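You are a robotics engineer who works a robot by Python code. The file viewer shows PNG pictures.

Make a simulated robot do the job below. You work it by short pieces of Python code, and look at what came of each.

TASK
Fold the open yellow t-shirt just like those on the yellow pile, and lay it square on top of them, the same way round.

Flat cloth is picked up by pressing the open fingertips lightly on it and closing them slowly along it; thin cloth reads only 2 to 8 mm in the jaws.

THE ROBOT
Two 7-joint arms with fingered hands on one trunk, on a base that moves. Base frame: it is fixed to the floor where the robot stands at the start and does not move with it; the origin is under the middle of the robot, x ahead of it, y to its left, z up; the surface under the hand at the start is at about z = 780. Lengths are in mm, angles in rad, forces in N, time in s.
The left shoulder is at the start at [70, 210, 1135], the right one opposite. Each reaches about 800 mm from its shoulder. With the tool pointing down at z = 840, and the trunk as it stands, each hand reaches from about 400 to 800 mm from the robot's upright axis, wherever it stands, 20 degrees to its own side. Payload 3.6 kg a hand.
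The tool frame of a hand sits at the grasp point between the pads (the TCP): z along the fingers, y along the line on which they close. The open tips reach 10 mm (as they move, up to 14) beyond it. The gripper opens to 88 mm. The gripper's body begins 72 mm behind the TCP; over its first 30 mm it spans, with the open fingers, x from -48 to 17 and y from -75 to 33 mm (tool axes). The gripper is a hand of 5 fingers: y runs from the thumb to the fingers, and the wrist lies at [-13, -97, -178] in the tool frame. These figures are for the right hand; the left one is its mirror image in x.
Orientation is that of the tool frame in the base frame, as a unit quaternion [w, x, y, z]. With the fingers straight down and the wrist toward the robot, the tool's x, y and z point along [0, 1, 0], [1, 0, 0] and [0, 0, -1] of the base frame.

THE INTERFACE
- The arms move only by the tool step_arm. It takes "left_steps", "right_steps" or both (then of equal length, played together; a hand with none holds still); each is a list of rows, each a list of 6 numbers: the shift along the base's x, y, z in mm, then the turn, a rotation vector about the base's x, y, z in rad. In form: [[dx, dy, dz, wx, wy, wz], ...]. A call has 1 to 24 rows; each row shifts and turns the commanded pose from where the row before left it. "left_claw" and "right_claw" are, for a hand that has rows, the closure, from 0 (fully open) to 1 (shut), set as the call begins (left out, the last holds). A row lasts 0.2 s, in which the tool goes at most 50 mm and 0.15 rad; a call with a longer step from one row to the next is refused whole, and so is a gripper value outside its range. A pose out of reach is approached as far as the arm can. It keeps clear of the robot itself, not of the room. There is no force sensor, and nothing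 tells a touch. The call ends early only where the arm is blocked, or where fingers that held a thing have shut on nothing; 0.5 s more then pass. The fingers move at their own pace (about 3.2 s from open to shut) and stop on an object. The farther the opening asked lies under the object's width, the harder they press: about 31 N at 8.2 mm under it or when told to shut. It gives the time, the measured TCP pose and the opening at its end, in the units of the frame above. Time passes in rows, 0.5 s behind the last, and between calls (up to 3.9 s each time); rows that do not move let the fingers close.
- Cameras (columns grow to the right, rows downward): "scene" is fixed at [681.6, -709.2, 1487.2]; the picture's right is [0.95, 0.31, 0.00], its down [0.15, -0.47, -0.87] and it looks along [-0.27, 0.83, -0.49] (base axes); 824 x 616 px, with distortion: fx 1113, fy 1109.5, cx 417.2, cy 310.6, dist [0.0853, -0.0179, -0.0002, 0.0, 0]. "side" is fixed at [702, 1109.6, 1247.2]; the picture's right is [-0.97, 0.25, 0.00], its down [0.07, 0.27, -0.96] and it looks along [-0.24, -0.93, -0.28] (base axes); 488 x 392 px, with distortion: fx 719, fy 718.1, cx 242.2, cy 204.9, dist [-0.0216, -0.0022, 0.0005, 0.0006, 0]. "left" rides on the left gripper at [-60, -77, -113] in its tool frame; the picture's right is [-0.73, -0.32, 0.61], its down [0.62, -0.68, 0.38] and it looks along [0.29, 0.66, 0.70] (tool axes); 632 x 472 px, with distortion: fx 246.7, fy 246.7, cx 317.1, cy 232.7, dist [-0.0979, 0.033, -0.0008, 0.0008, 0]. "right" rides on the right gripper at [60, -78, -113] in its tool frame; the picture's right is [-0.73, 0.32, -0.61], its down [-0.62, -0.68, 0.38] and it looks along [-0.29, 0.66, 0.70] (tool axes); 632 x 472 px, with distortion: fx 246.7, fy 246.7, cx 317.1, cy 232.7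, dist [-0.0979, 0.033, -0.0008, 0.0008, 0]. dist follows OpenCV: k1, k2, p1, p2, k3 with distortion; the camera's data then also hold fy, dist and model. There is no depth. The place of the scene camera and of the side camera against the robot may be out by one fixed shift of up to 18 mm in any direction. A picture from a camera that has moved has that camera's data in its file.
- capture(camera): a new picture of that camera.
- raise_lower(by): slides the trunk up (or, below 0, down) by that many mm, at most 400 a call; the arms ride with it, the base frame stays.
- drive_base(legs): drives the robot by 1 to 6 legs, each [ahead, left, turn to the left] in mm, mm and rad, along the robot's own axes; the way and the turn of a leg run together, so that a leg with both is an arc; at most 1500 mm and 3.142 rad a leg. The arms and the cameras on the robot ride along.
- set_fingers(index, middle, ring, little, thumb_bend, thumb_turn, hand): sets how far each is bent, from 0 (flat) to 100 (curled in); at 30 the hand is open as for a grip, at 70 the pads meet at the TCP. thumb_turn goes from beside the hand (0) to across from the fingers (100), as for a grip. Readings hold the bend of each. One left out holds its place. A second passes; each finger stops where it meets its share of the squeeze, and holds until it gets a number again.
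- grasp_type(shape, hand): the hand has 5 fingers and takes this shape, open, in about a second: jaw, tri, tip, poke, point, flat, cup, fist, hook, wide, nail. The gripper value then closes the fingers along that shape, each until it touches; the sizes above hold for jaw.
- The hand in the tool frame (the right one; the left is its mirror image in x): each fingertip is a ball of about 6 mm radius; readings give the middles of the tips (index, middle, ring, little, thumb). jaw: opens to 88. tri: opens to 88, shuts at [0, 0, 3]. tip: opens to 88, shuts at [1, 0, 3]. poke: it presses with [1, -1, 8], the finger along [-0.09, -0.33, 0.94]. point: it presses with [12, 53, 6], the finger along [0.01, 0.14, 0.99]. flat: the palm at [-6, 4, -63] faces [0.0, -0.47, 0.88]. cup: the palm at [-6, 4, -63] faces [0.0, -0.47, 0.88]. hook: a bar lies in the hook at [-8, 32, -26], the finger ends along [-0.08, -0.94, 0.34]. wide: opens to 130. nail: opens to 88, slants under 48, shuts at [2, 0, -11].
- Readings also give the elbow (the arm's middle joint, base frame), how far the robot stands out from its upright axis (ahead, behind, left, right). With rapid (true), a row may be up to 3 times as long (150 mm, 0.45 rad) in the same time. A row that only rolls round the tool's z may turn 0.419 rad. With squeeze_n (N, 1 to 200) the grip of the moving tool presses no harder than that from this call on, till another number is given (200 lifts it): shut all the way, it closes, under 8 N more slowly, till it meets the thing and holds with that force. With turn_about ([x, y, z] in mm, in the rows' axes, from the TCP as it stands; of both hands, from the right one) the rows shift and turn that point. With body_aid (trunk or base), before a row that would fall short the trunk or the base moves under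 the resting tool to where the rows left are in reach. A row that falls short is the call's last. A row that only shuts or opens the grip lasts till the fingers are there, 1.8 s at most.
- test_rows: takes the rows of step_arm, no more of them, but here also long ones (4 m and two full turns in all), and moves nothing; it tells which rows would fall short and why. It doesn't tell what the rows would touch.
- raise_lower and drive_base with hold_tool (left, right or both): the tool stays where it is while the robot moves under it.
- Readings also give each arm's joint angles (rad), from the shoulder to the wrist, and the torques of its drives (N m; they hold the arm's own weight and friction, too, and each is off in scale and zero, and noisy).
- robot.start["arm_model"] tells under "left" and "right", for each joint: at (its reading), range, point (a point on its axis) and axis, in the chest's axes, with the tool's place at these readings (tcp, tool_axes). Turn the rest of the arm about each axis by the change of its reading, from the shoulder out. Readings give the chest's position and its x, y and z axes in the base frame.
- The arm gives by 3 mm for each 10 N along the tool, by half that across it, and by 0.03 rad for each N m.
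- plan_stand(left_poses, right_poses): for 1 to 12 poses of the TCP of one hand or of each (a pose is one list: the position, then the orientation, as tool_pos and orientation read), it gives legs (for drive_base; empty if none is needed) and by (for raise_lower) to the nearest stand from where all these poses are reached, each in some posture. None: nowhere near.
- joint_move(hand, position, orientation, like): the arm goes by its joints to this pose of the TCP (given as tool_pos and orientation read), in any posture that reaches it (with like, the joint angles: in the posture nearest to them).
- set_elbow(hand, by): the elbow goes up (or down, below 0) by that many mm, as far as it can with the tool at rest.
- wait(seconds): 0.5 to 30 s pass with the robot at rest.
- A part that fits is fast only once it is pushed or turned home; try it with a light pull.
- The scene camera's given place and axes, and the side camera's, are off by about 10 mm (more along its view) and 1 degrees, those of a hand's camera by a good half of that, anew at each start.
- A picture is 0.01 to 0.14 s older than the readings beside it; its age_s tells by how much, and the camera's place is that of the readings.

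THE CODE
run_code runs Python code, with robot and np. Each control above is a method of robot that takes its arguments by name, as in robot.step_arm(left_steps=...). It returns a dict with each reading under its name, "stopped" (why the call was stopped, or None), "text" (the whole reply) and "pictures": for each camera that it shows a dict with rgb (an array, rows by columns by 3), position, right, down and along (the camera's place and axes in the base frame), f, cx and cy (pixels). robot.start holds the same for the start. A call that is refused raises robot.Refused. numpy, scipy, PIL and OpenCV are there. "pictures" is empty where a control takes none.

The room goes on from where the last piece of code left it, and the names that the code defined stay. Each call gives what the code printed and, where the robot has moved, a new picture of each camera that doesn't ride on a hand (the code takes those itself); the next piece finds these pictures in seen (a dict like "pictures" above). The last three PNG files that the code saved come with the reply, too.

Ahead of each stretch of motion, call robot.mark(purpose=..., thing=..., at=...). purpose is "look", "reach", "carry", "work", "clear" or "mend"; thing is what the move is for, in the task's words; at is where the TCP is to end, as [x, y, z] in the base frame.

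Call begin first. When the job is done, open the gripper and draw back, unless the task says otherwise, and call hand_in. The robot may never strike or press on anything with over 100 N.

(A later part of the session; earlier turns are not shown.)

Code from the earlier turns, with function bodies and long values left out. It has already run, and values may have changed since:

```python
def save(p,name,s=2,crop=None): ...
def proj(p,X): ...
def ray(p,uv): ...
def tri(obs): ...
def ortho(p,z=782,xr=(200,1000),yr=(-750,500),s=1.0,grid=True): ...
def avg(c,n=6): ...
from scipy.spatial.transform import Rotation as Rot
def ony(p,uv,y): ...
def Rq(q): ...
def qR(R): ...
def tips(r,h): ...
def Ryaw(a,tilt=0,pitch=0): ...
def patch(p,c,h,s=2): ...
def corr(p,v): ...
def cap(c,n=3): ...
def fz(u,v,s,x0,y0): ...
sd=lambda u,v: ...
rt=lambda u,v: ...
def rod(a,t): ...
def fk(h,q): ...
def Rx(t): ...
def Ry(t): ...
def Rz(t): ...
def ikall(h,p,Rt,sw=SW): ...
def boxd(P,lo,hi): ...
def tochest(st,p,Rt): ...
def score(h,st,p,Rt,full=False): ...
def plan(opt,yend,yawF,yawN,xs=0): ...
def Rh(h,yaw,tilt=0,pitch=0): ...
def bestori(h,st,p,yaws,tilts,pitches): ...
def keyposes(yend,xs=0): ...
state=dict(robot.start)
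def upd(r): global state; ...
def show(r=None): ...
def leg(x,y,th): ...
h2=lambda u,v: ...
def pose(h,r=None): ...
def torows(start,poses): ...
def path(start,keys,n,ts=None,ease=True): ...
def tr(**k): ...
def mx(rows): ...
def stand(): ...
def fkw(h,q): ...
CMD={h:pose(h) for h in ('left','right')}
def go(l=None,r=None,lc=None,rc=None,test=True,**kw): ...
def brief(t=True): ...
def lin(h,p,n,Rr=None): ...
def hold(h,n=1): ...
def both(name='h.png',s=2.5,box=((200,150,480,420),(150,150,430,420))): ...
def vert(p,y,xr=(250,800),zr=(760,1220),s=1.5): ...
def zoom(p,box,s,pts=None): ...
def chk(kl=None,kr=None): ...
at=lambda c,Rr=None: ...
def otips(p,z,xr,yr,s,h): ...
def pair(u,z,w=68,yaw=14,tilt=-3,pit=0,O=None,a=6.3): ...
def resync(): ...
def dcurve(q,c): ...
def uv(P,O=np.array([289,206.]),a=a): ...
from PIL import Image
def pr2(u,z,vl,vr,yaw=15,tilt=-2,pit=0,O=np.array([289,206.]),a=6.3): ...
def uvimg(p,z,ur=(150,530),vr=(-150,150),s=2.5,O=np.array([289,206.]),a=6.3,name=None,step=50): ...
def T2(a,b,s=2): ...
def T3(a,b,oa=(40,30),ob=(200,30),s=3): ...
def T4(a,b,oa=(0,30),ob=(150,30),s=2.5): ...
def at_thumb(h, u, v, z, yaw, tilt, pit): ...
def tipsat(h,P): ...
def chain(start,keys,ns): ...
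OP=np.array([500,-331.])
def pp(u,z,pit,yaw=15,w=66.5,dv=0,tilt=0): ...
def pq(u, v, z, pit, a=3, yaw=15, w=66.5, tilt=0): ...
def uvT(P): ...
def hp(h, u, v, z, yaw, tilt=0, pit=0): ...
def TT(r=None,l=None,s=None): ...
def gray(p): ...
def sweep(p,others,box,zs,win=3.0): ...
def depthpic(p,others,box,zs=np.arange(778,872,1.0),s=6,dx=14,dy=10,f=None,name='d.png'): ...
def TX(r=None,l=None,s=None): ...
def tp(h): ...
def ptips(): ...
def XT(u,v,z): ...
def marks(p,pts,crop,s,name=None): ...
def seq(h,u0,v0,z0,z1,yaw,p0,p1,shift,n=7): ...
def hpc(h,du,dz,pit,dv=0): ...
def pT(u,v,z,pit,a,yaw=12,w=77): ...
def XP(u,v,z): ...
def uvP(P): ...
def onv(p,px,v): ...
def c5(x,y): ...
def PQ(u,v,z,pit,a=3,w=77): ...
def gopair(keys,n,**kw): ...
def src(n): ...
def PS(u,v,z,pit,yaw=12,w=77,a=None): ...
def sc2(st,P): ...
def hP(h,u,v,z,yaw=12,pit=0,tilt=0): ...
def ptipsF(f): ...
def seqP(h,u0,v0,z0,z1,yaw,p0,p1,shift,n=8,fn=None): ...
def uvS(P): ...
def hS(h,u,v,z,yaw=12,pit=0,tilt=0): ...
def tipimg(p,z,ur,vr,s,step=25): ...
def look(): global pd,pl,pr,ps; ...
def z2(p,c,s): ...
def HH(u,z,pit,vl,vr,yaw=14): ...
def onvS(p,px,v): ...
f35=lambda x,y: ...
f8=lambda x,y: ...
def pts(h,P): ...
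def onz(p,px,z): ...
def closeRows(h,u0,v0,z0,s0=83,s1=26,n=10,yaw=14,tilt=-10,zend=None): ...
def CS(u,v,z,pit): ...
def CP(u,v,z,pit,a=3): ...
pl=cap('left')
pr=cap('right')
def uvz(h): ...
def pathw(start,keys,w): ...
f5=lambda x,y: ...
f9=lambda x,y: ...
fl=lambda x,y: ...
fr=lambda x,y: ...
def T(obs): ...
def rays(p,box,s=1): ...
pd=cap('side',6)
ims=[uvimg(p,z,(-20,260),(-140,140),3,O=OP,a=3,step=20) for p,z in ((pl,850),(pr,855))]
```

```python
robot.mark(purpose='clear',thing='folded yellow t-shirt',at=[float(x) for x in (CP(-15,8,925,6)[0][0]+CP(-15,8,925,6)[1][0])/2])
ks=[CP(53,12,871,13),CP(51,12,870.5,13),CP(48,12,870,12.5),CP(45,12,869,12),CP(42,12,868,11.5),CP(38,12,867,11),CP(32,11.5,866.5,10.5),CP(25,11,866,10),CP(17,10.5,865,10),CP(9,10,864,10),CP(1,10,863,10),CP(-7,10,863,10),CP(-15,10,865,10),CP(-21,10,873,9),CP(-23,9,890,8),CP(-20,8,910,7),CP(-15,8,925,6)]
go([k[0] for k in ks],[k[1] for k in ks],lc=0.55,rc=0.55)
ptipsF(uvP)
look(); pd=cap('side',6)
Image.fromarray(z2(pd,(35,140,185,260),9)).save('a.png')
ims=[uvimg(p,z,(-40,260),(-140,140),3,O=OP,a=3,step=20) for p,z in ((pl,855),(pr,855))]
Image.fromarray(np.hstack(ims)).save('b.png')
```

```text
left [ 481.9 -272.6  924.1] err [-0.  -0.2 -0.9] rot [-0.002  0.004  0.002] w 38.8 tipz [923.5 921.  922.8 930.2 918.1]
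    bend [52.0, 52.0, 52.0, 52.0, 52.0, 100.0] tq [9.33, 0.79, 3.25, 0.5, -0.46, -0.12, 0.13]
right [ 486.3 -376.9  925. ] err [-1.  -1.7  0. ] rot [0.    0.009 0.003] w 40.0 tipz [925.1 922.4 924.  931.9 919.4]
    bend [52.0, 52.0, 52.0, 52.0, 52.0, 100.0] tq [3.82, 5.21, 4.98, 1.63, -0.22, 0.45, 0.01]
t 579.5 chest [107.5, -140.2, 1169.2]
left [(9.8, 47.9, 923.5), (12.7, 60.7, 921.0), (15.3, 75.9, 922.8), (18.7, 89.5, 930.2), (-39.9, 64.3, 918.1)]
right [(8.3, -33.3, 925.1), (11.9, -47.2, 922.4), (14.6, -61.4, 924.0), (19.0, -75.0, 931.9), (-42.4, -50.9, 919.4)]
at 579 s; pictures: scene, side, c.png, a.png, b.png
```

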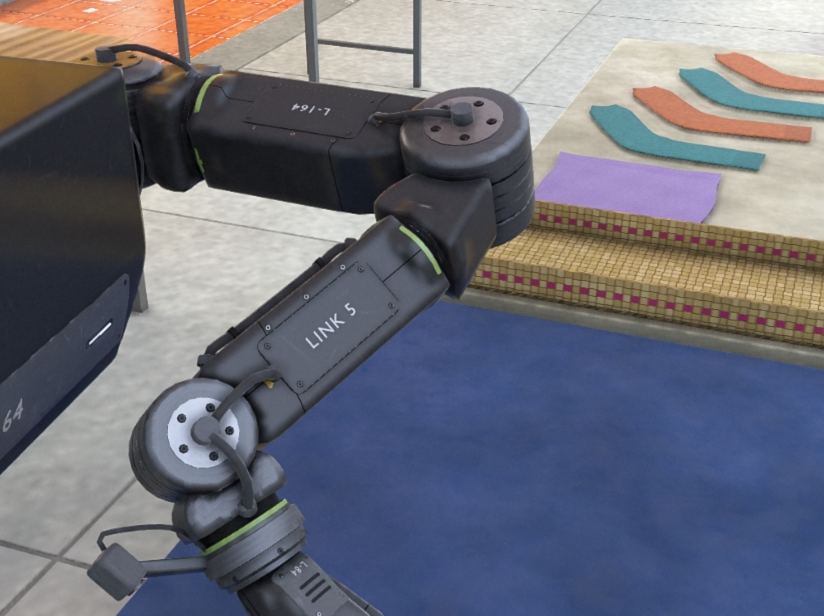

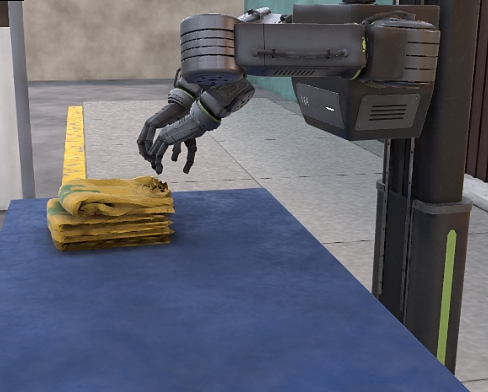

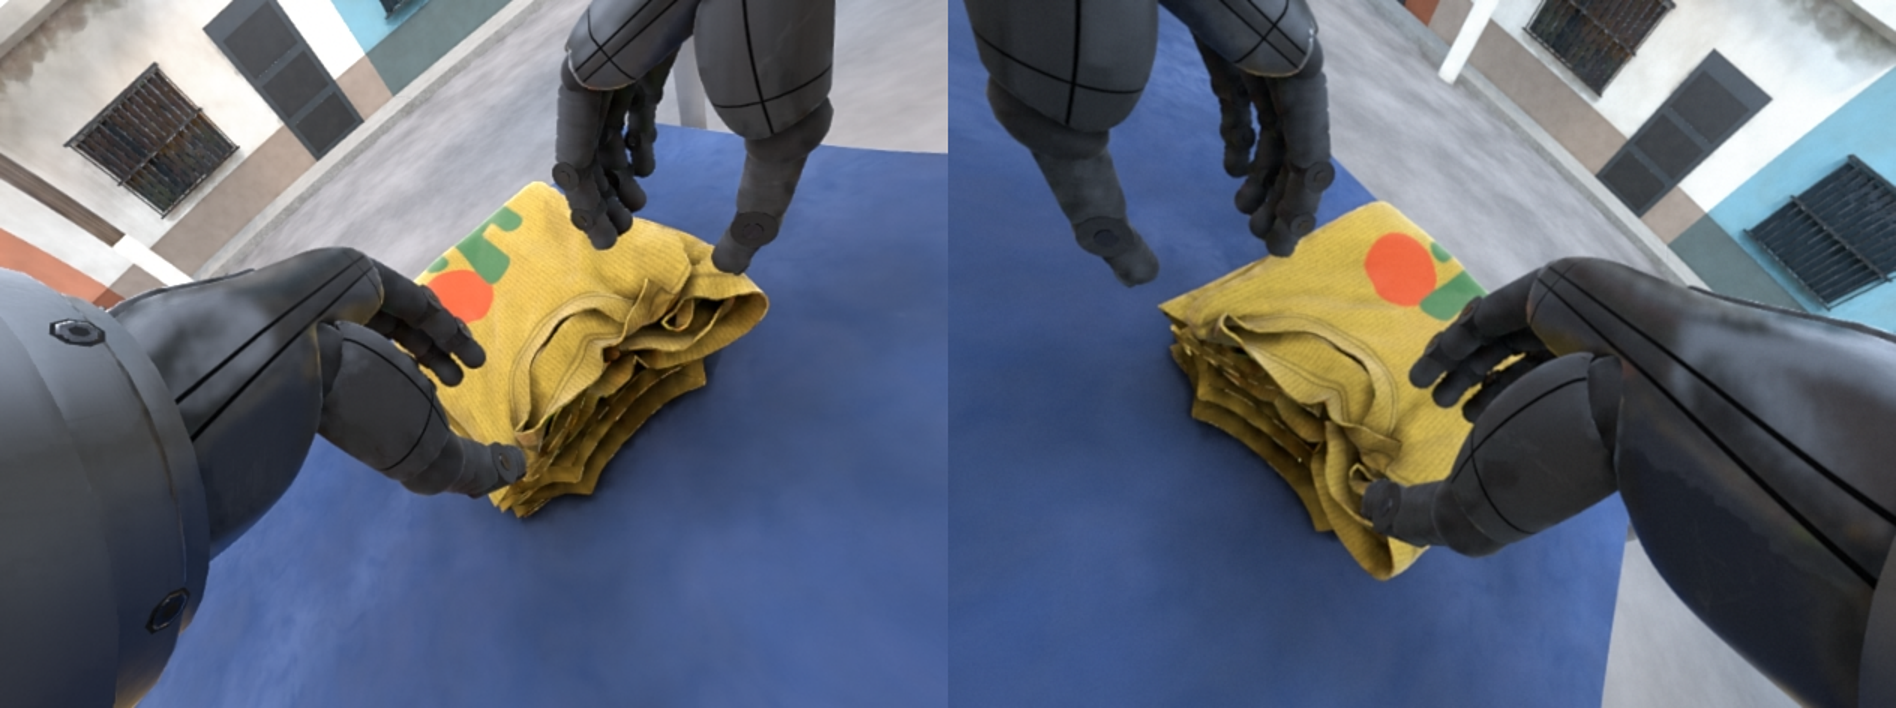

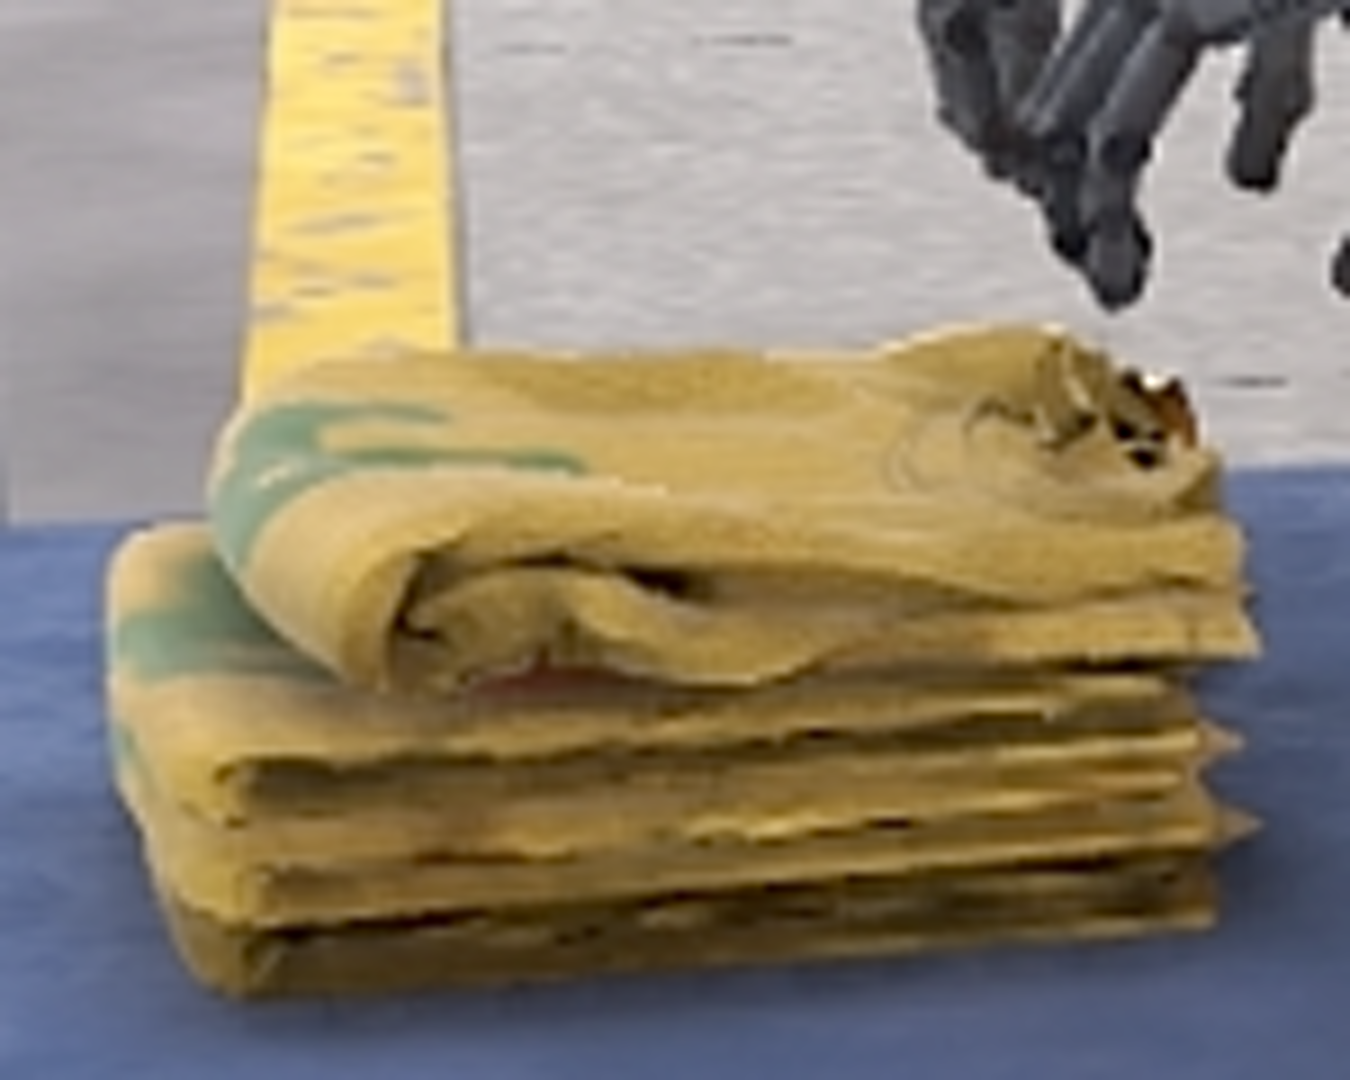

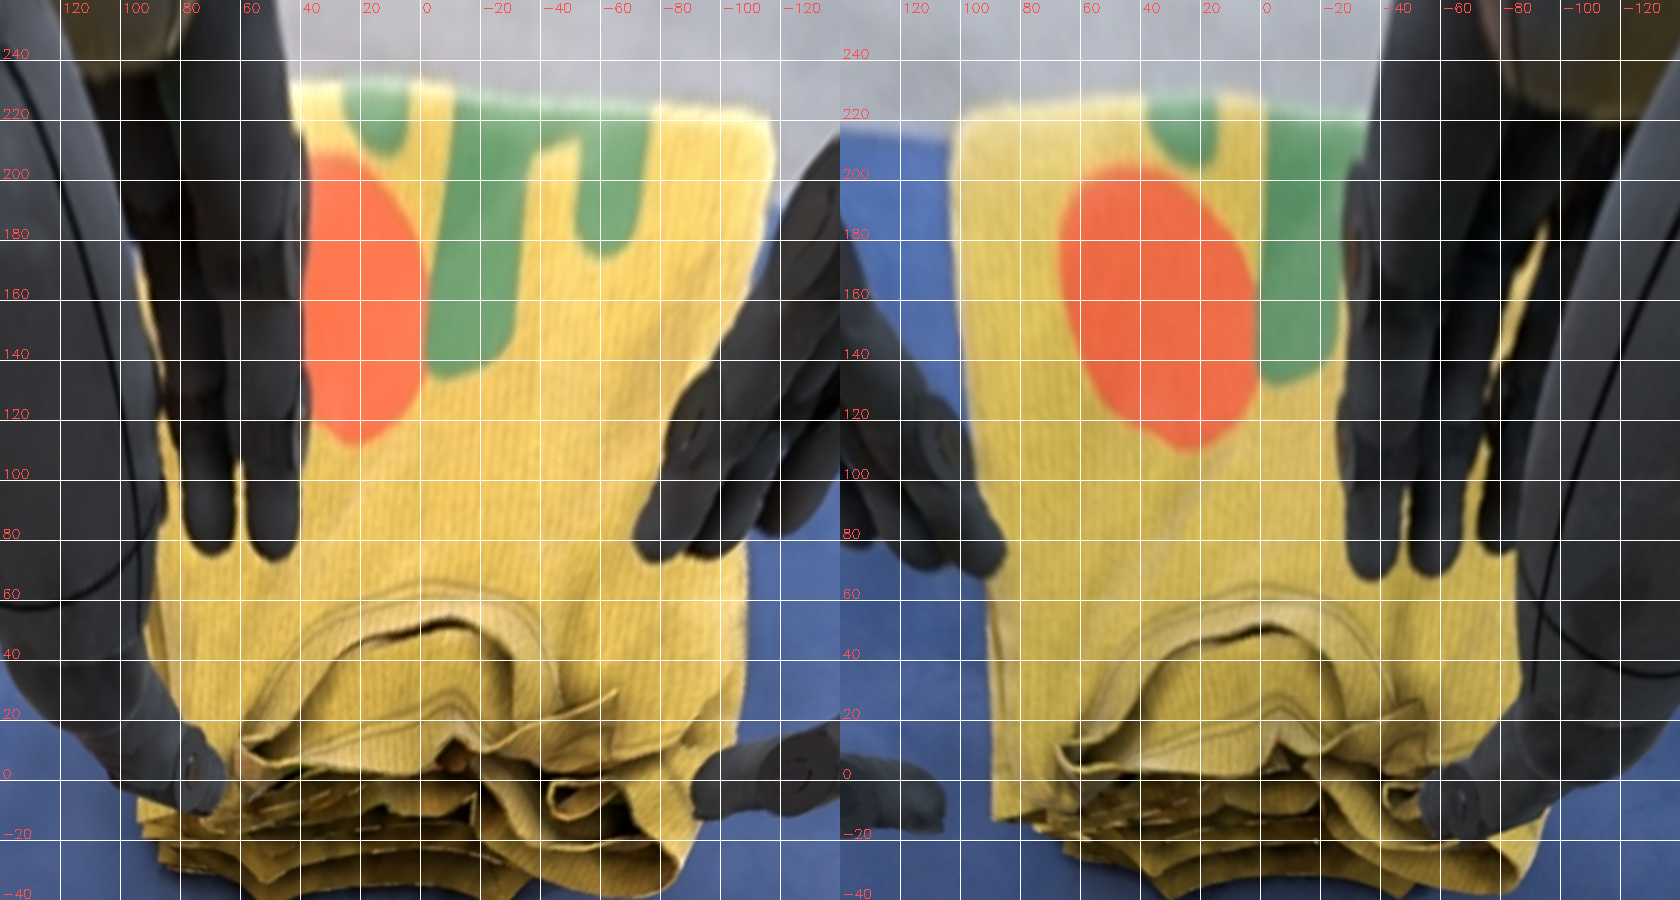

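```python
pl=cap('left',6); pr=cap('right',6)
for nm,px,vs in [('left corner',(335,620),(60,80,100)),('left top',(520,545),(60,80,100)),('mid fold',(208,490),(0,-30,30)),('far corner',(370,345),(-80,-100,-120)),('hem corner L',(1257,655),(70,90,110)),('shoulder L',(1243,560),(50,70,90)),('R puff',(1020,328),(-60,-80,-100)),('R hem',(1195,420),(-60,-80,-100))]:
    print(nm,[ (v,onv(pd,f9(*px),v)) for v in vs])
Z,Q,P=depthpic(pl,[pr],(270,110,530,350),zs=np.arange(825,905,1.0),s=6,dx=13,dy=9,f=uvP,name='a.png')
Z,Q,P=depthpic(pr,[pl],(130,125,370,395),zs=np.arange(825,905,1.0),s=5,dx=16,dy=11,f=uvP,name='b.png')
Image.fromarray(np.hstack([z2(pl,(330,130,530,300),4.5),z2(pr,(170,210,370,380),4.5)])).save('c.png')
```

```text
left corner [(60, array([187.7,  60. , 853.7])), (80, array([189. ,  80. , 859.5])), (100, array([190.4, 100. , 865.3]))]
left top [(60, array([147.5,  60. , 867.2])), (80, array([149.4,  80. , 872.8])), (100, array([151.4, 100. , 878.4]))]
mid fold [(0, array([209.4,   0. , 868.8])), (-30, array([208. , -30. , 860.8])), (30, array([210.9,  30. , 876.8]))]
far corner [(-80, array([166.2, -80. , 879.7])), (-100, array([ 164.7, -100. ,  874.8])), (-120, array([ 163.2, -120. ,  869.9]))]
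hem corner L [(70, array([-12.5,  70. , 831. ])), (90, array([ -8.3,  90. , 837.1])), (110, array([ -4. , 110. , 843.3]))]
shoulder L [(50, array([-14.1,  50. , 847.5])), (70, array([ -9.9,  70. , 853.3])), (90, array([ -5.6,  90. , 859.2]))]
R puff [(-60, array([ 15.5, -60. , 877.6])), (-80, array([ 11.9, -80. , 872.6])), (-100, array([   8.4, -100. ,  867.6]))]
R hem [(-60, array([-26.5, -60. , 851.6])), (-80, array([-30.6, -80. , 846.3])), (-100, array([ -34.7, -100. ,  840.9]))]
at 579 s; pictures: a.png, b.png, c.png
```

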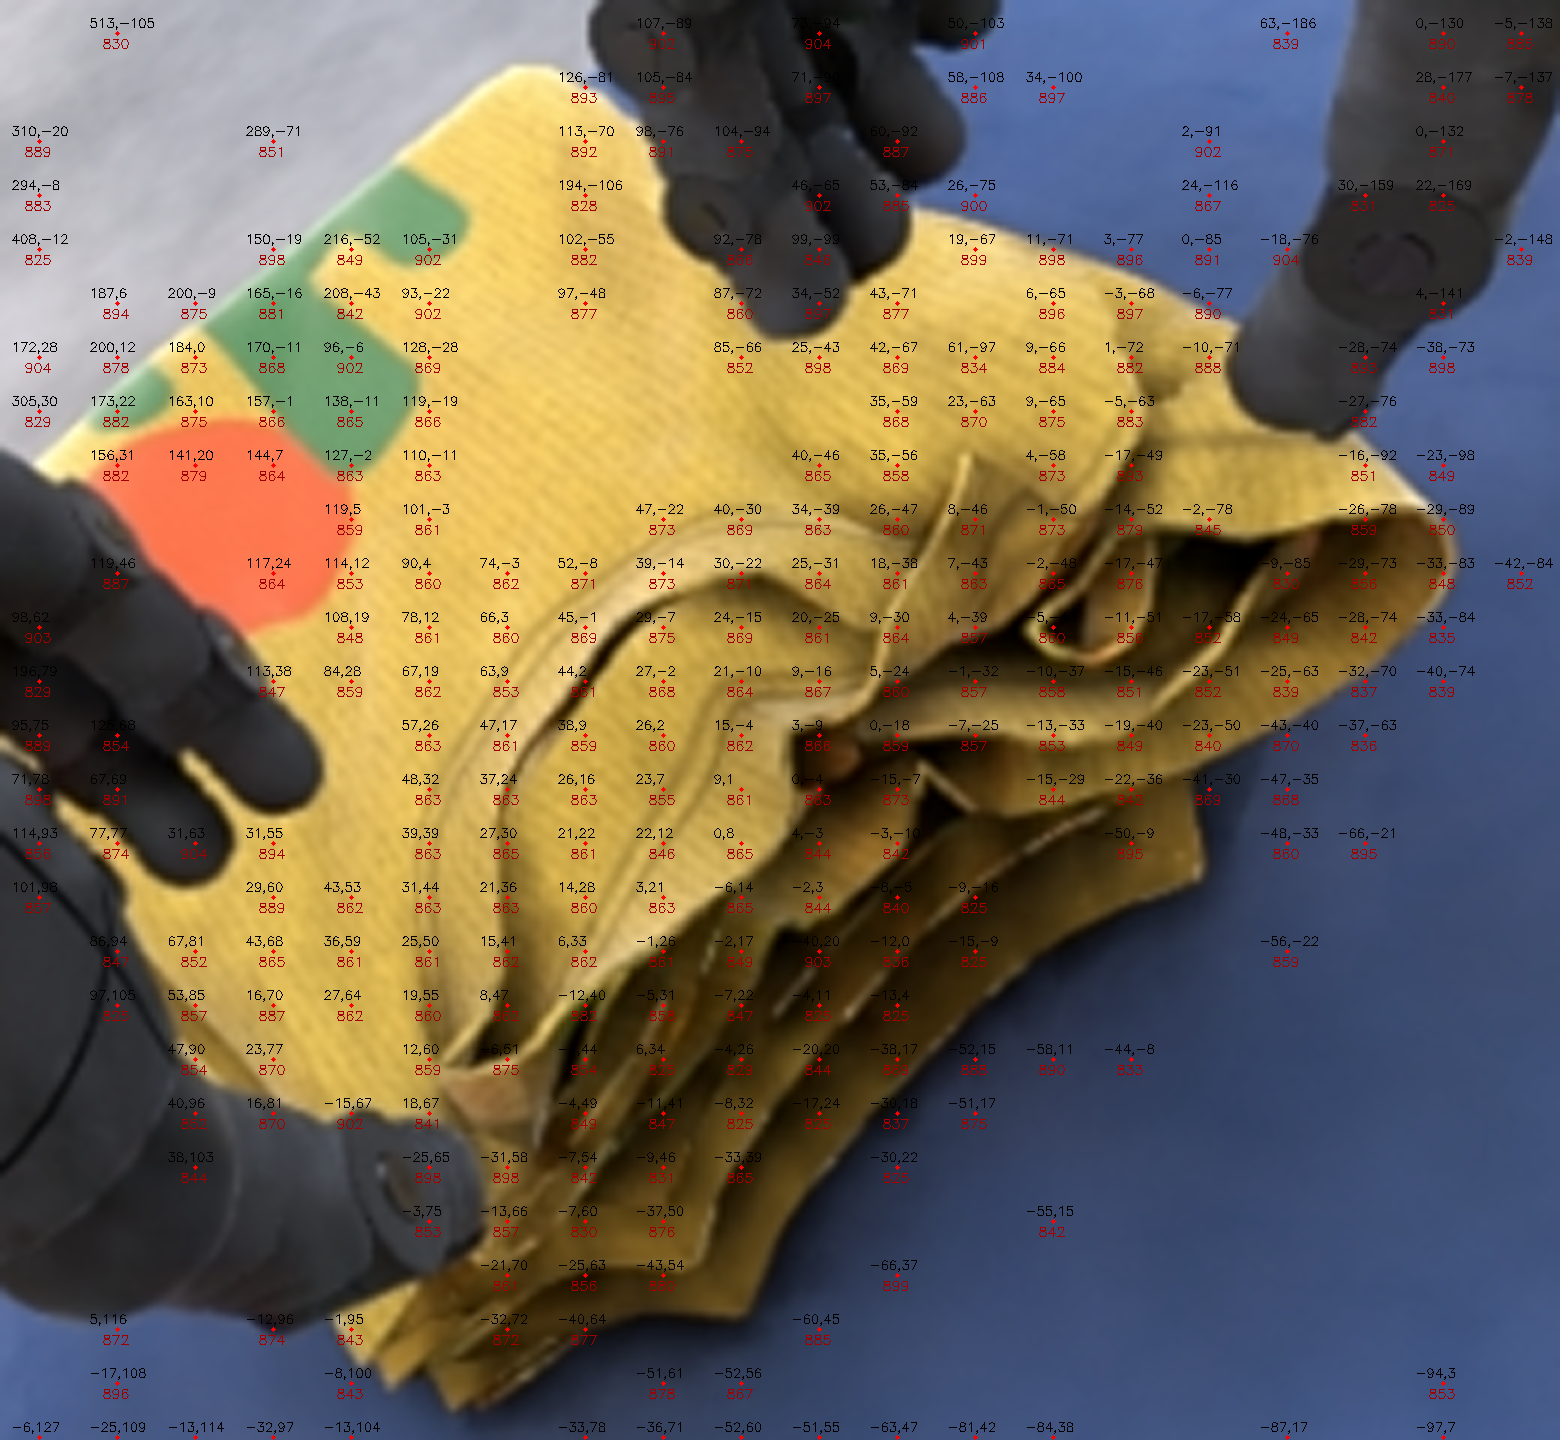

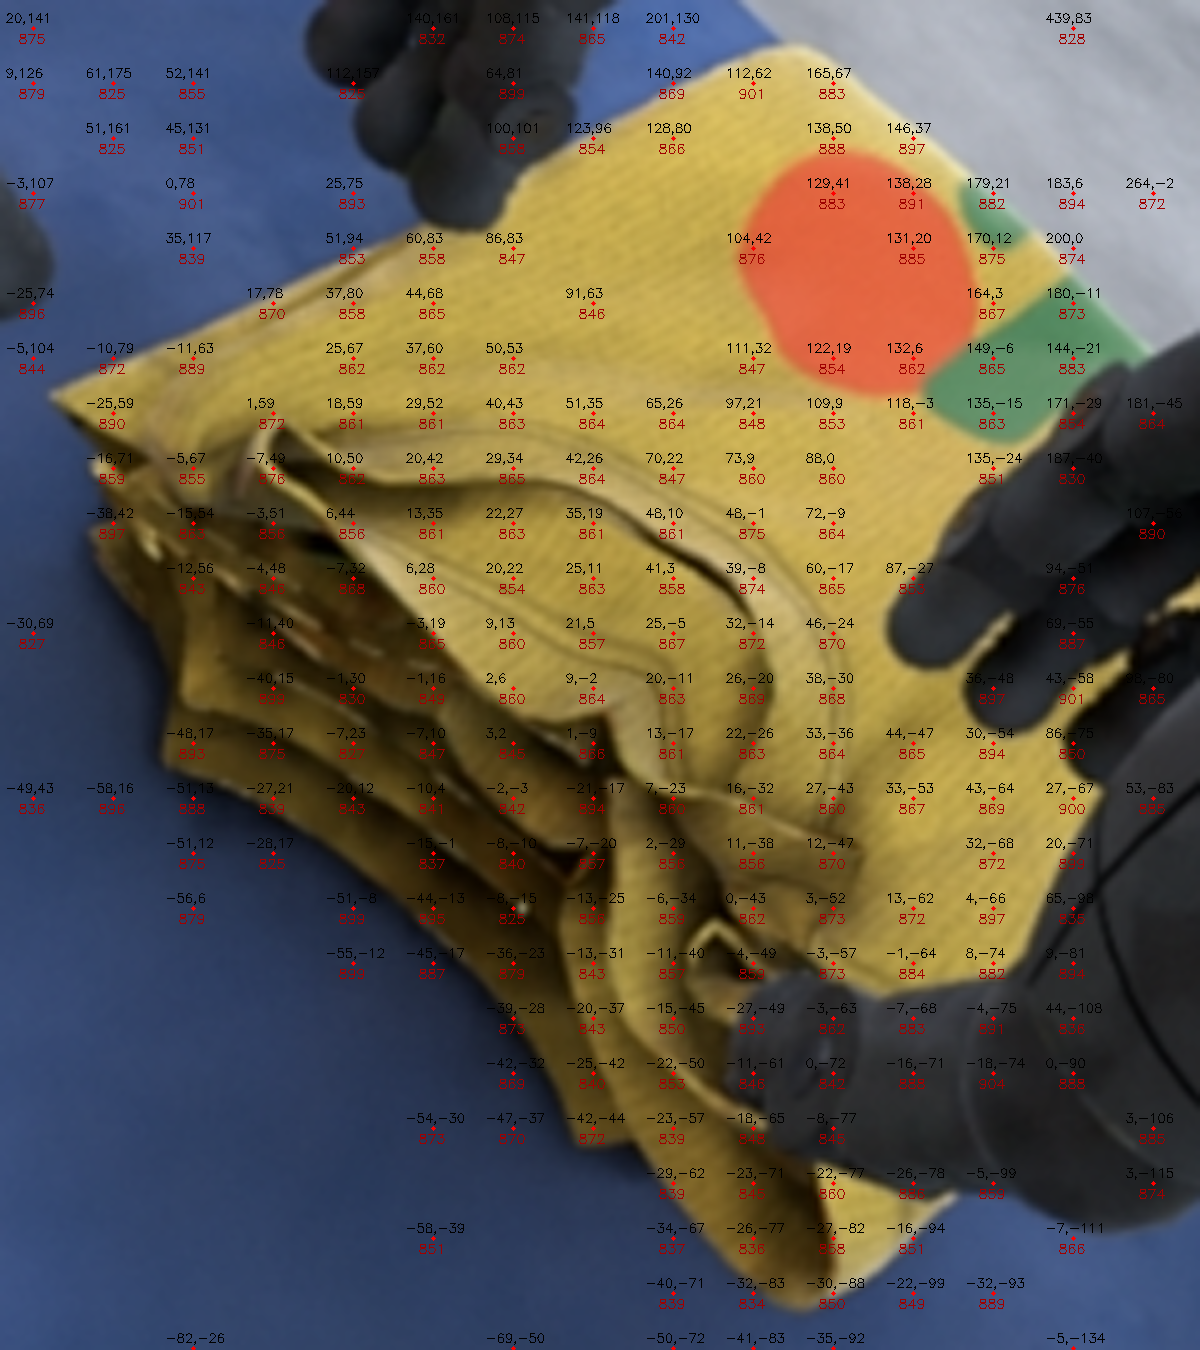

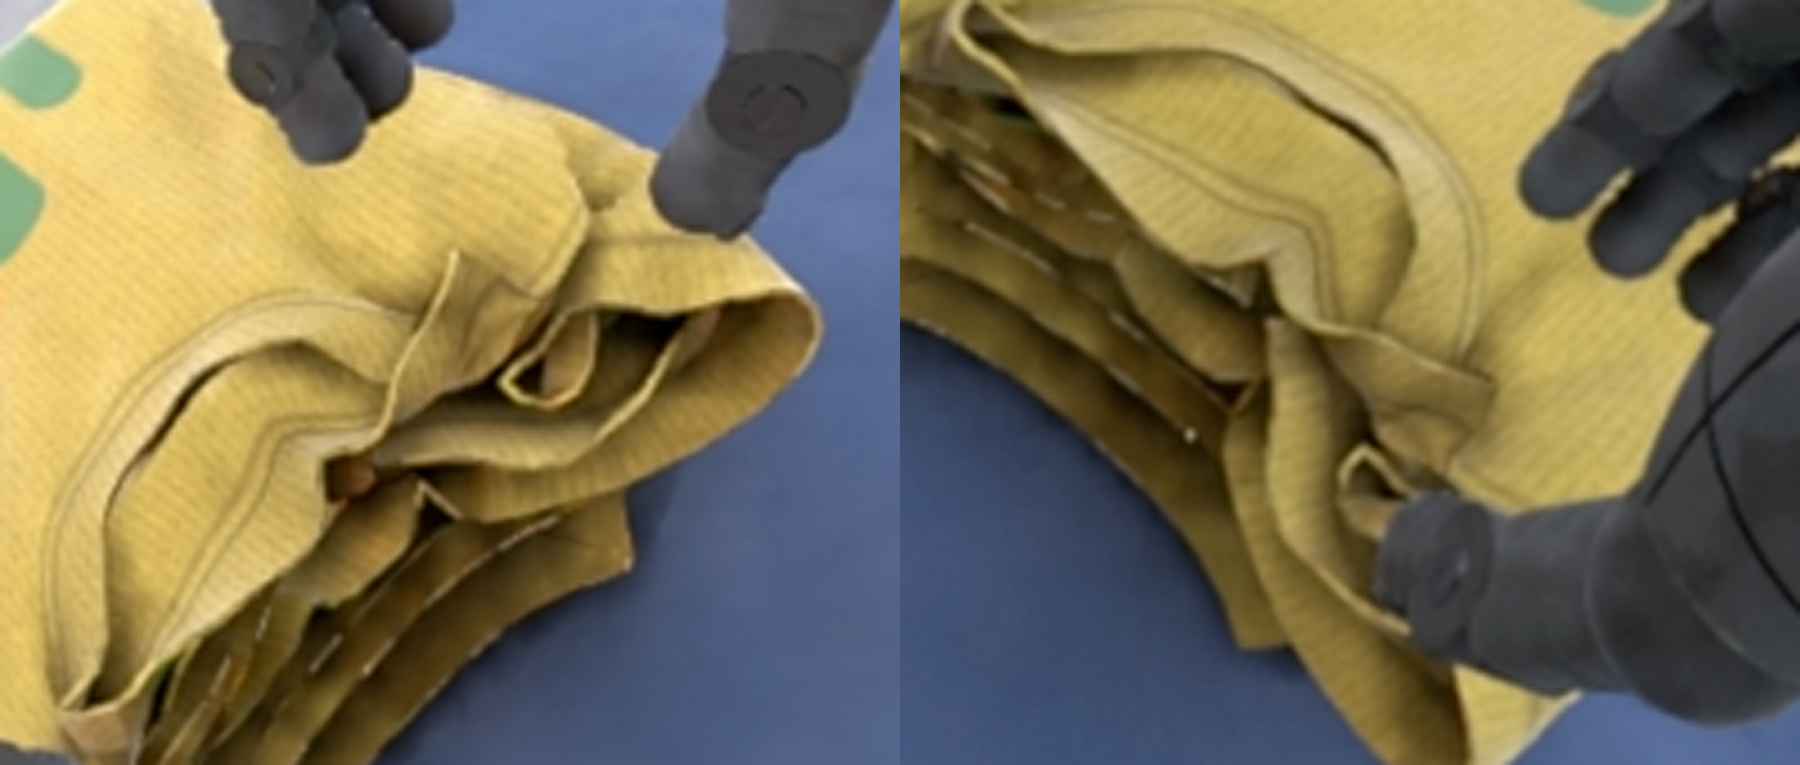

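```python
def FP(ul,ur,z,pit,vl=50,vr=-57,zr=None,yaw=12,tilt=-8): return (hP('left',ul,vl,z,yaw,pit,tilt),hP('right',ur,vr,z if zr is None else zr,yaw,pit,tilt))
for pit in (-18,-24,-30,-36):
    ks=[FP(90,90,945,-6),FP(203,207,915,pit),FP(203,207,858,pit),FP(230,230,875,pit),FP(250,250,875,pit)]
    print(pit,chk([k[0] for k in ks],[k[1] for k in ks]))
```

```text
-18 left hand would fall short: row 4, 5 (row 4: joint 2 at its end (1 is at the shoulder); short by 29.0 mm and 0.0 rad; no clear posture reaches the last pose from here; it
-24 left hand would fall short: row 2, 3, 4, 5 (row 2: joint 2 at its end (1 is at the shoulder); short by 8.0 mm and 0.017 rad; no clear posture reaches the last pose from h
-30 left hand would fall short: row 2, 3, 4, 5 (row 2: joint 2 at its end (1 is at the shoulder); short by 20.0 mm and 0.07 rad; no clear posture reaches the last pose from h
-36 left hand would fall short: row 2, 3, 4, 5 (row 2: joint 2 at its end (1 is at the shoulder); short by 30.0 mm and 0.14 rad; no clear posture reaches the last pose from h | right hand would fall short: row 5 (row 5: joint 6 at its end (1 is at the shoulder); short by 10.0 mm and 0.0 rad; no clear posture reaches the last pose from here; it d
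at 579 s; pictures: scene, side
```

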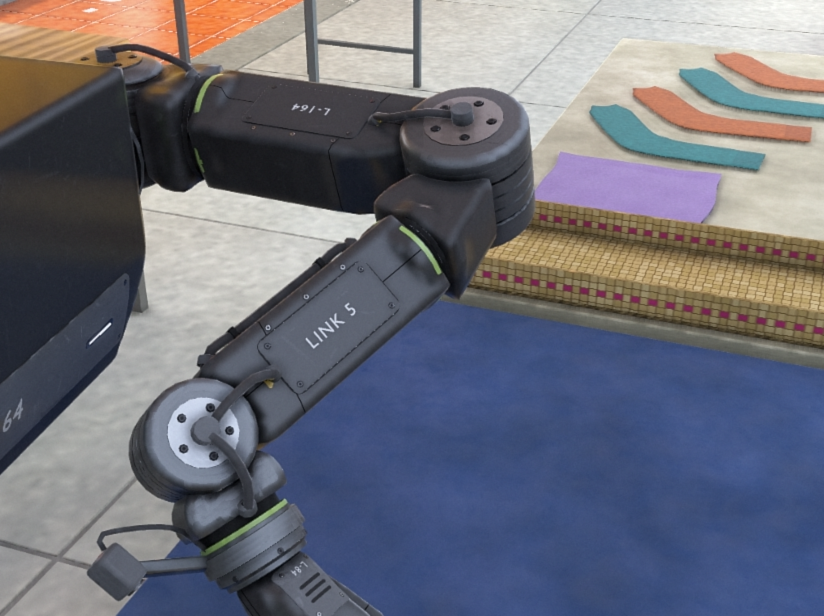

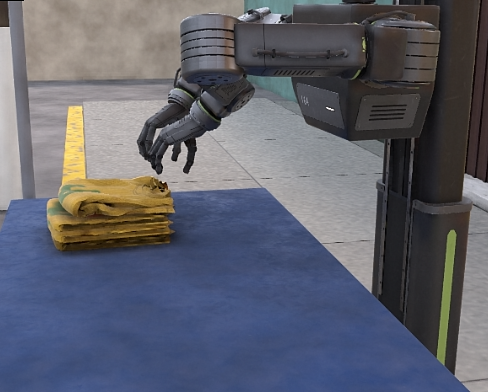

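```python
def ql(p):
    q=Rot.from_matrix(p[1]).as_quat(); return [float(x) for x in np.r_[p[0],q[3],q[:3]]]
for pit in (-24,-30):
    ks=[FP(203,207,915,pit),FP(203,207,858,pit),FP(250,250,880,pit),FP(0,0,862,8),FP(60,60,862,8)]
    r=robot.plan_stand(left_poses=[ql(k[0]) for k in ks],right_poses=[ql(k[1]) for k in ks]); print(r['text'][:600])
print({k:v for k,v in state.items() if 'stand' in k or 'out' in k or 'robot' in k})
```

```text
legs: [[75.0, 0.0, 0.0], [0.0, 0.0, -0.262]]
by: 0.0
legs: None
by: None
{"left joints allow a turn about the tool's z of": [2.793, -0.873], "right joints allow a turn about the tool's z of": [0.0, -0.175], 'robot x, y, heading': [104.1, -141.3, 0.051], 'stands out': [440.0, 270.0, 270.0, 590.0]}
at 579 s; pictures: scene, side
```

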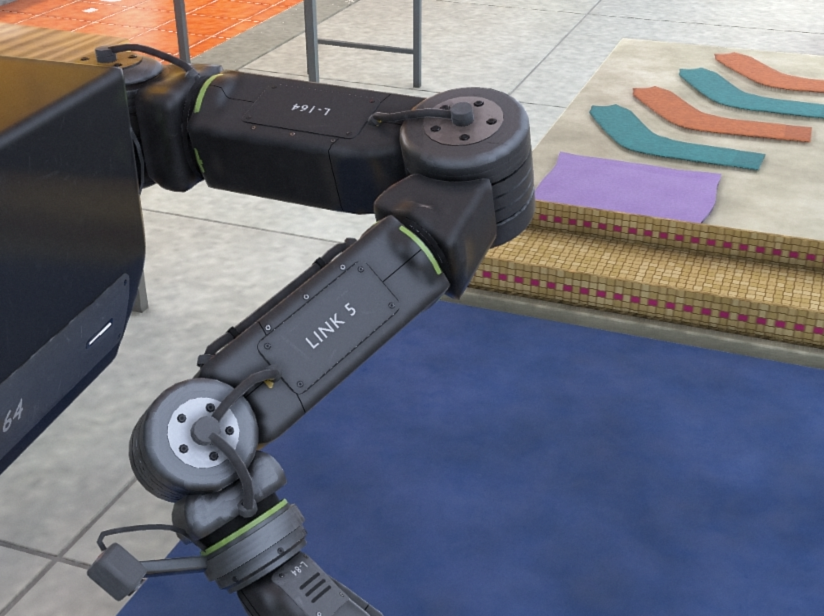

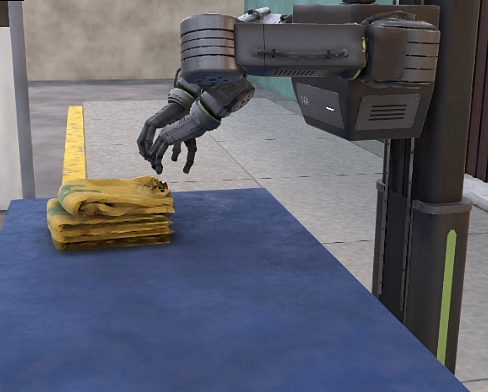

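```python
Ps={'hov24':FP(203,207,915,-24),'dn24':FP(203,207,858,-24),'pull24':FP(235,235,878,-24),'pull12':FP(245,245,878,-12),'dn32':FP(203,207,858,-32),'col':FP(0,0,862,8),'now':(CMD['left'],CMD['right'])}
for st in [(108,-140,3,35),(108,-140,-7,35),(108,-220,3,35),(108,-300,3,35),(108,-350,3,35),(108,-300,3,80),(108,-300,3,0)]:
    print(st,{k:sc2(st,P) for k,P in Ps.items()})
save(pd,'a.png',3)
```

```text
(108, -140, 3, 35) {'hov24': (-1.0, 0.42), 'dn24': (-1.0, 0.48), 'pull24': (-1.0, 0.4), 'pull12': (-1.0, 0.6), 'dn32': (-1.0, 0.36), 'col': (0.16, 0.13), 'now': (0.21, -0.01)}
(108, -140, -7, 35) {'hov24': (0.27, 0.37), 'dn24': (0.19, 0.28), 'pull24': (-0.04, 0.05), 'pull12': (0.24, 0.32), 'dn32': (-1.0, 0.02), 'col': (0.19, 0.22), 'now': (0.22, 0.1)}
(108, -220, 3, 35) {'hov24': (0.25, 0.44), 'dn24': (0.17, 0.5), 'pull24': (-1.0, 0.44), 'pull12': (0.21, 0.61), 'dn32': (-1.0, 0.38), 'col': (0.23, 0.05), 'now': (0.23, -0.08)}
(108, -300, 3, 35) {'hov24': (0.45, 0.43), 'dn24': (0.42, 0.51), 'pull24': (0.16, 0.37), 'pull12': (0.46, 0.62), 'dn32': (0.15, 0.33), 'col': (0.17, 0.07), 'now': (0.06, -0.06)}
(108, -350, 3, 35) {'hov24': (0.45, 0.45), 'dn24': (0.49, 0.49), 'pull24': (0.26, 0.27), 'pull12': (0.56, 0.57), 'dn32': (0.25, 0.23), 'col': (0.14, 0.13), 'now': (-0.01, 0.01)}
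(108, -300, 3, 80) {'hov24': (0.44, 0.49), 'dn24': (0.31, 0.5), 'pull24': (0.07, 0.28), 'pull12': (0.36, 0.57), 'dn32': (0.04, 0.23), 'col': (0.16, 0.18), 'now': (0.13, 0.02)}
(108, -300, 3, 0) {'hov24': (0.41, 0.42), 'dn24': (0.44, 0.46), 'pull24': (0.2, 0.42), 'pull12': (0.49, 0.57), 'dn32': (0.2, 0.34), 'col': (0.15, 0.0), 'now': (0.03, -0.09)}
at 579 s; pictures: a.png
```

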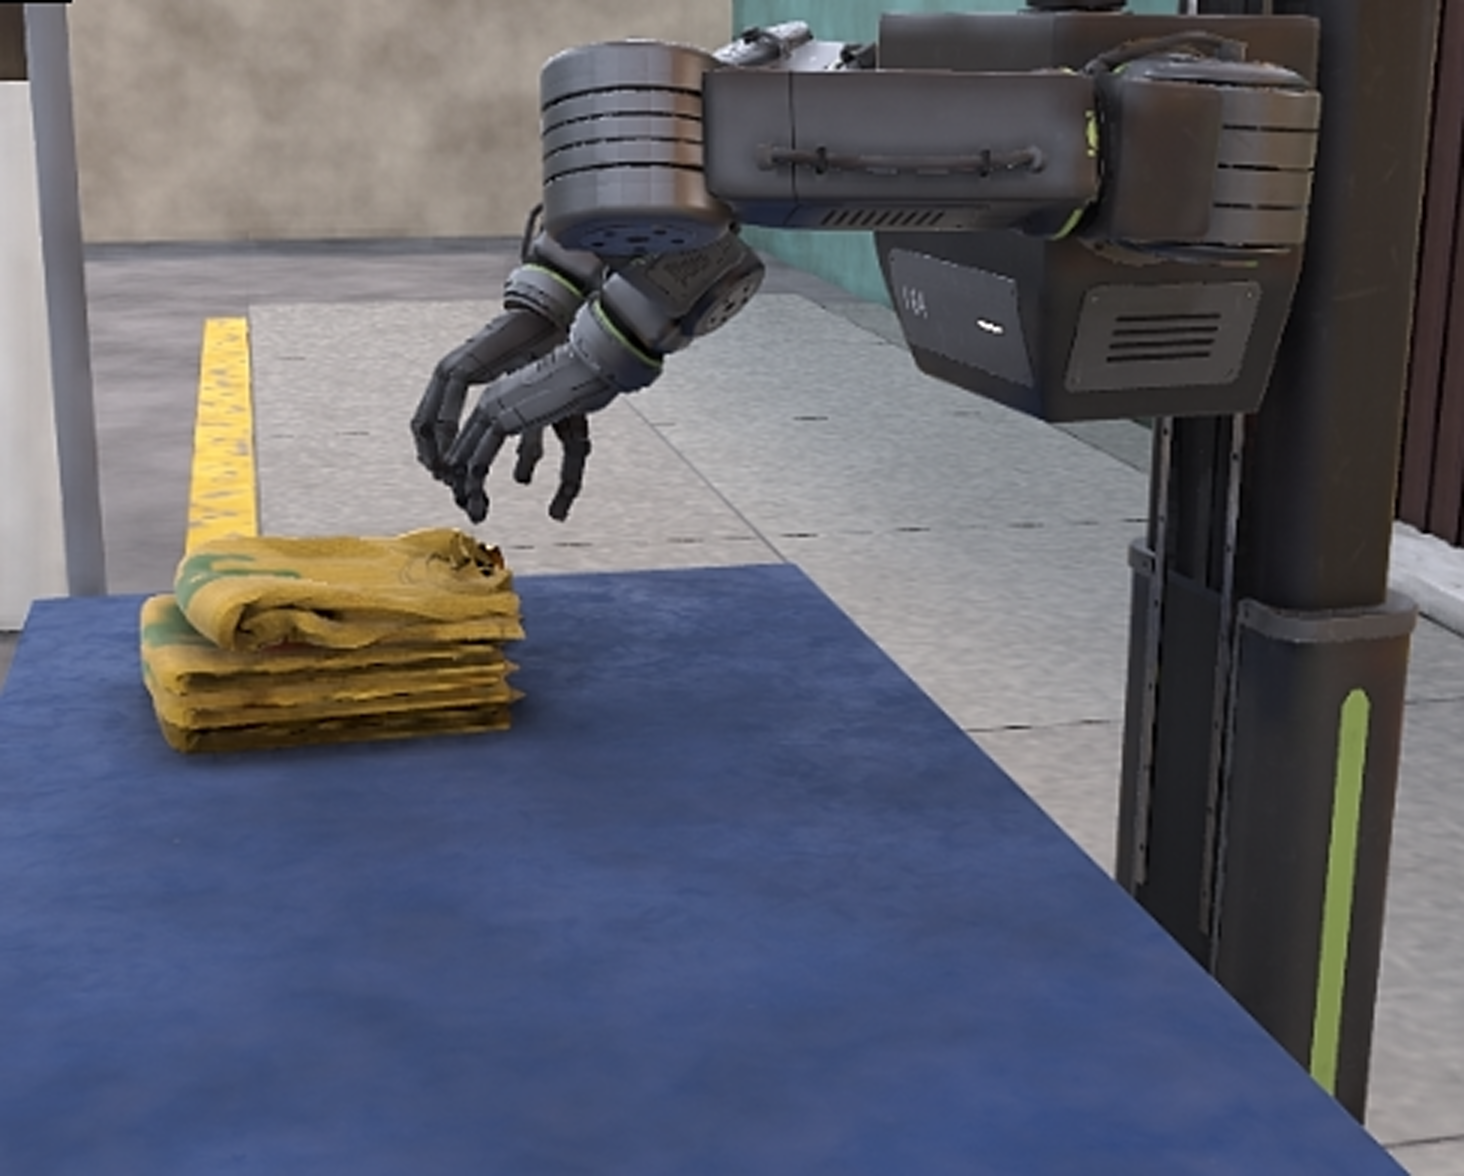

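```python
for st in [(108,-140,-9,35),(108,-200,-5,35),(108,-240,-3,35),(108,-270,-1,35),(120,-240,-3,35)]:
    print(st,{k:sc2(st,P) for k,P in Ps.items()})
for px in [(797,563),(1464*0.93,1150),(35,600)]:
    d=ray(pd,[(px[0]/3,px[1]/3)])[0];o=np.array(pd['position']);print((o+d*(780-o[2])/d[2]).round(0))
```

```text
(108, -140, -9, 35) {'hov24': (0.35, 0.29), 'dn24': (0.26, 0.21), 'pull24': (0.04, -0.03), 'pull12': (0.32, 0.25), 'dn32': (0.01, -1.0), 'col': (0.18, 0.25), 'now': (0.22, 0.12)}
(108, -200, -5, 35) {'hov24': (0.42, 0.43), 'dn24': (0.39, 0.39), 'pull24': (0.14, 0.15), 'pull12': (0.44, 0.44), 'dn32': (0.12, 0.12), 'col': (0.17, 0.15), 'now': (0.19, 0.02)}
(108, -240, -3, 35) {'hov24': (0.46, 0.43), 'dn24': (0.46, 0.45), 'pull24': (0.21, 0.22), 'pull12': (0.49, 0.51), 'dn32': (0.2, 0.18), 'col': (0.16, 0.12), 'now': (0.11, -0.01)}
(108, -270, -1, 35) {'hov24': (0.46, 0.43), 'dn24': (0.47, 0.49), 'pull24': (0.23, 0.26), 'pull12': (0.51, 0.56), 'dn32': (0.22, 0.23), 'col': (0.15, 0.1), 'now': (0.07, -0.03)}
(120, -240, -3, 35) {'hov24': (0.47, 0.42), 'dn24': (0.48, 0.5), 'pull24': (0.32, 0.33), 'pull12': (0.51, 0.62), 'dn32': (0.31, 0.3), 'col': (0.13, 0.08), 'now': (0.08, -0.05)}
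[ 195. -588.  780.]
[237. 399. 780.]
[ 818. -624.  780.]
at 579 s; pictures: none, as the robot has not moved
```

```python
tgt=FP(203,207,858,-24)
robot.mark(purpose='reach',thing='fold edge of the folded t-shirt',at=[float(x) for x in (tgt[0][0]+tgt[1][0])/2])
gopair([FP(130,132,935,-12)],8)
r=robot.drive_base(legs=[leg(106,-212,-4.5)],hold_tool='both'); upd(r); print(r['stopped']); show(); brief(False)
ptipsF(uvP)
look(); pd=cap('side',6)
Image.fromarray(z2(pd,(35,140,185,260),9)).save('a.png')
ims=[uvimg(p,z,(-40,260),(-140,140),3,O=OP,a=3,step=20) for p,z in ((pl,865),(pr,865))]
Image.fromarray(np.hstack(ims)).save('b.png')
```

```text
left [ 627.  -274.4  934. ] err [-0.2 -0.1 -1. ] rot [0.001 0.002 0.   ] w 38.8 tipz [925.1 923.2 925.7 933.2 936. ]
    bend [52.0, 52.0, 52.0, 52.0, 52.0, 100.0] tq [12.79, 0.59, 3.46, 0.11, -0.22, 0.32, 0.08]
right [ 632.4 -381.8  935.6] err [-2.4 -0.8  0.6] rot [-0.005  0.012  0.001] w 40.0 tipz [927.3 925.2 927.4 935.  938.5]
    bend [52.0, 52.0, 52.0, 52.0, 52.0, 100.0] tq [10.51, 2.48, 6.24, 1.33, 0.0, 0.35, 0.07]
t 582.2 chest [108.8, -140.1, 1170.0]
None
left [626.3, -274.9, 934.3] [-0.033, 0.76, 0.637, -0.124] w 38.8 q [1.585, 0.361, -1.724, 1.686, 1.168, -1.168, 1.386] elbow [496.0, 54.0, 1169.0]
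right [631.8, -381.8, 936.1] [-0.122, 0.6, 0.789, -0.045] w 40.0 q [1.264, 0.777, -1.288, 1.759, 1.227, -1.246, 0.654] elbow [374.0, -636.0, 1105.0]
t 584.4 base [107.5, -206.5, -0.077] chest [110.7, -208.8, 1169.5]
left [ 626.3 -274.9  934.3] err [-0.9 -0.6 -0.7] rot [-0.007  0.004 -0.003] w 38.8 tipz [925.4 923.4 925.8 933.2 936.3]
right [ 631.8 -381.8  936.1] err [-3.  -0.8  1.1] rot [-0.004  0.011 -0.005] w 40.0 tipz [927.9 925.7 927.9 935.5 939. ]
t 584.4 chest [110.7, -208.8, 1169.5]
left [(152.2, 38.0, 925.4), (154.8, 51.0, 923.4), (158.3, 65.9, 925.8), (164.1, 78.7, 933.2), (103.7, 55.2, 936.3)]
right [(152.0, -46.0, 927.9), (155.0, -60.2, 925.7), (158.4, -74.2, 927.9), (165.2, -86.9, 935.5), (102.3, -63.7, 939.0)]
at 584 s; pictures: scene, side, c.png, a.png, b.png
```

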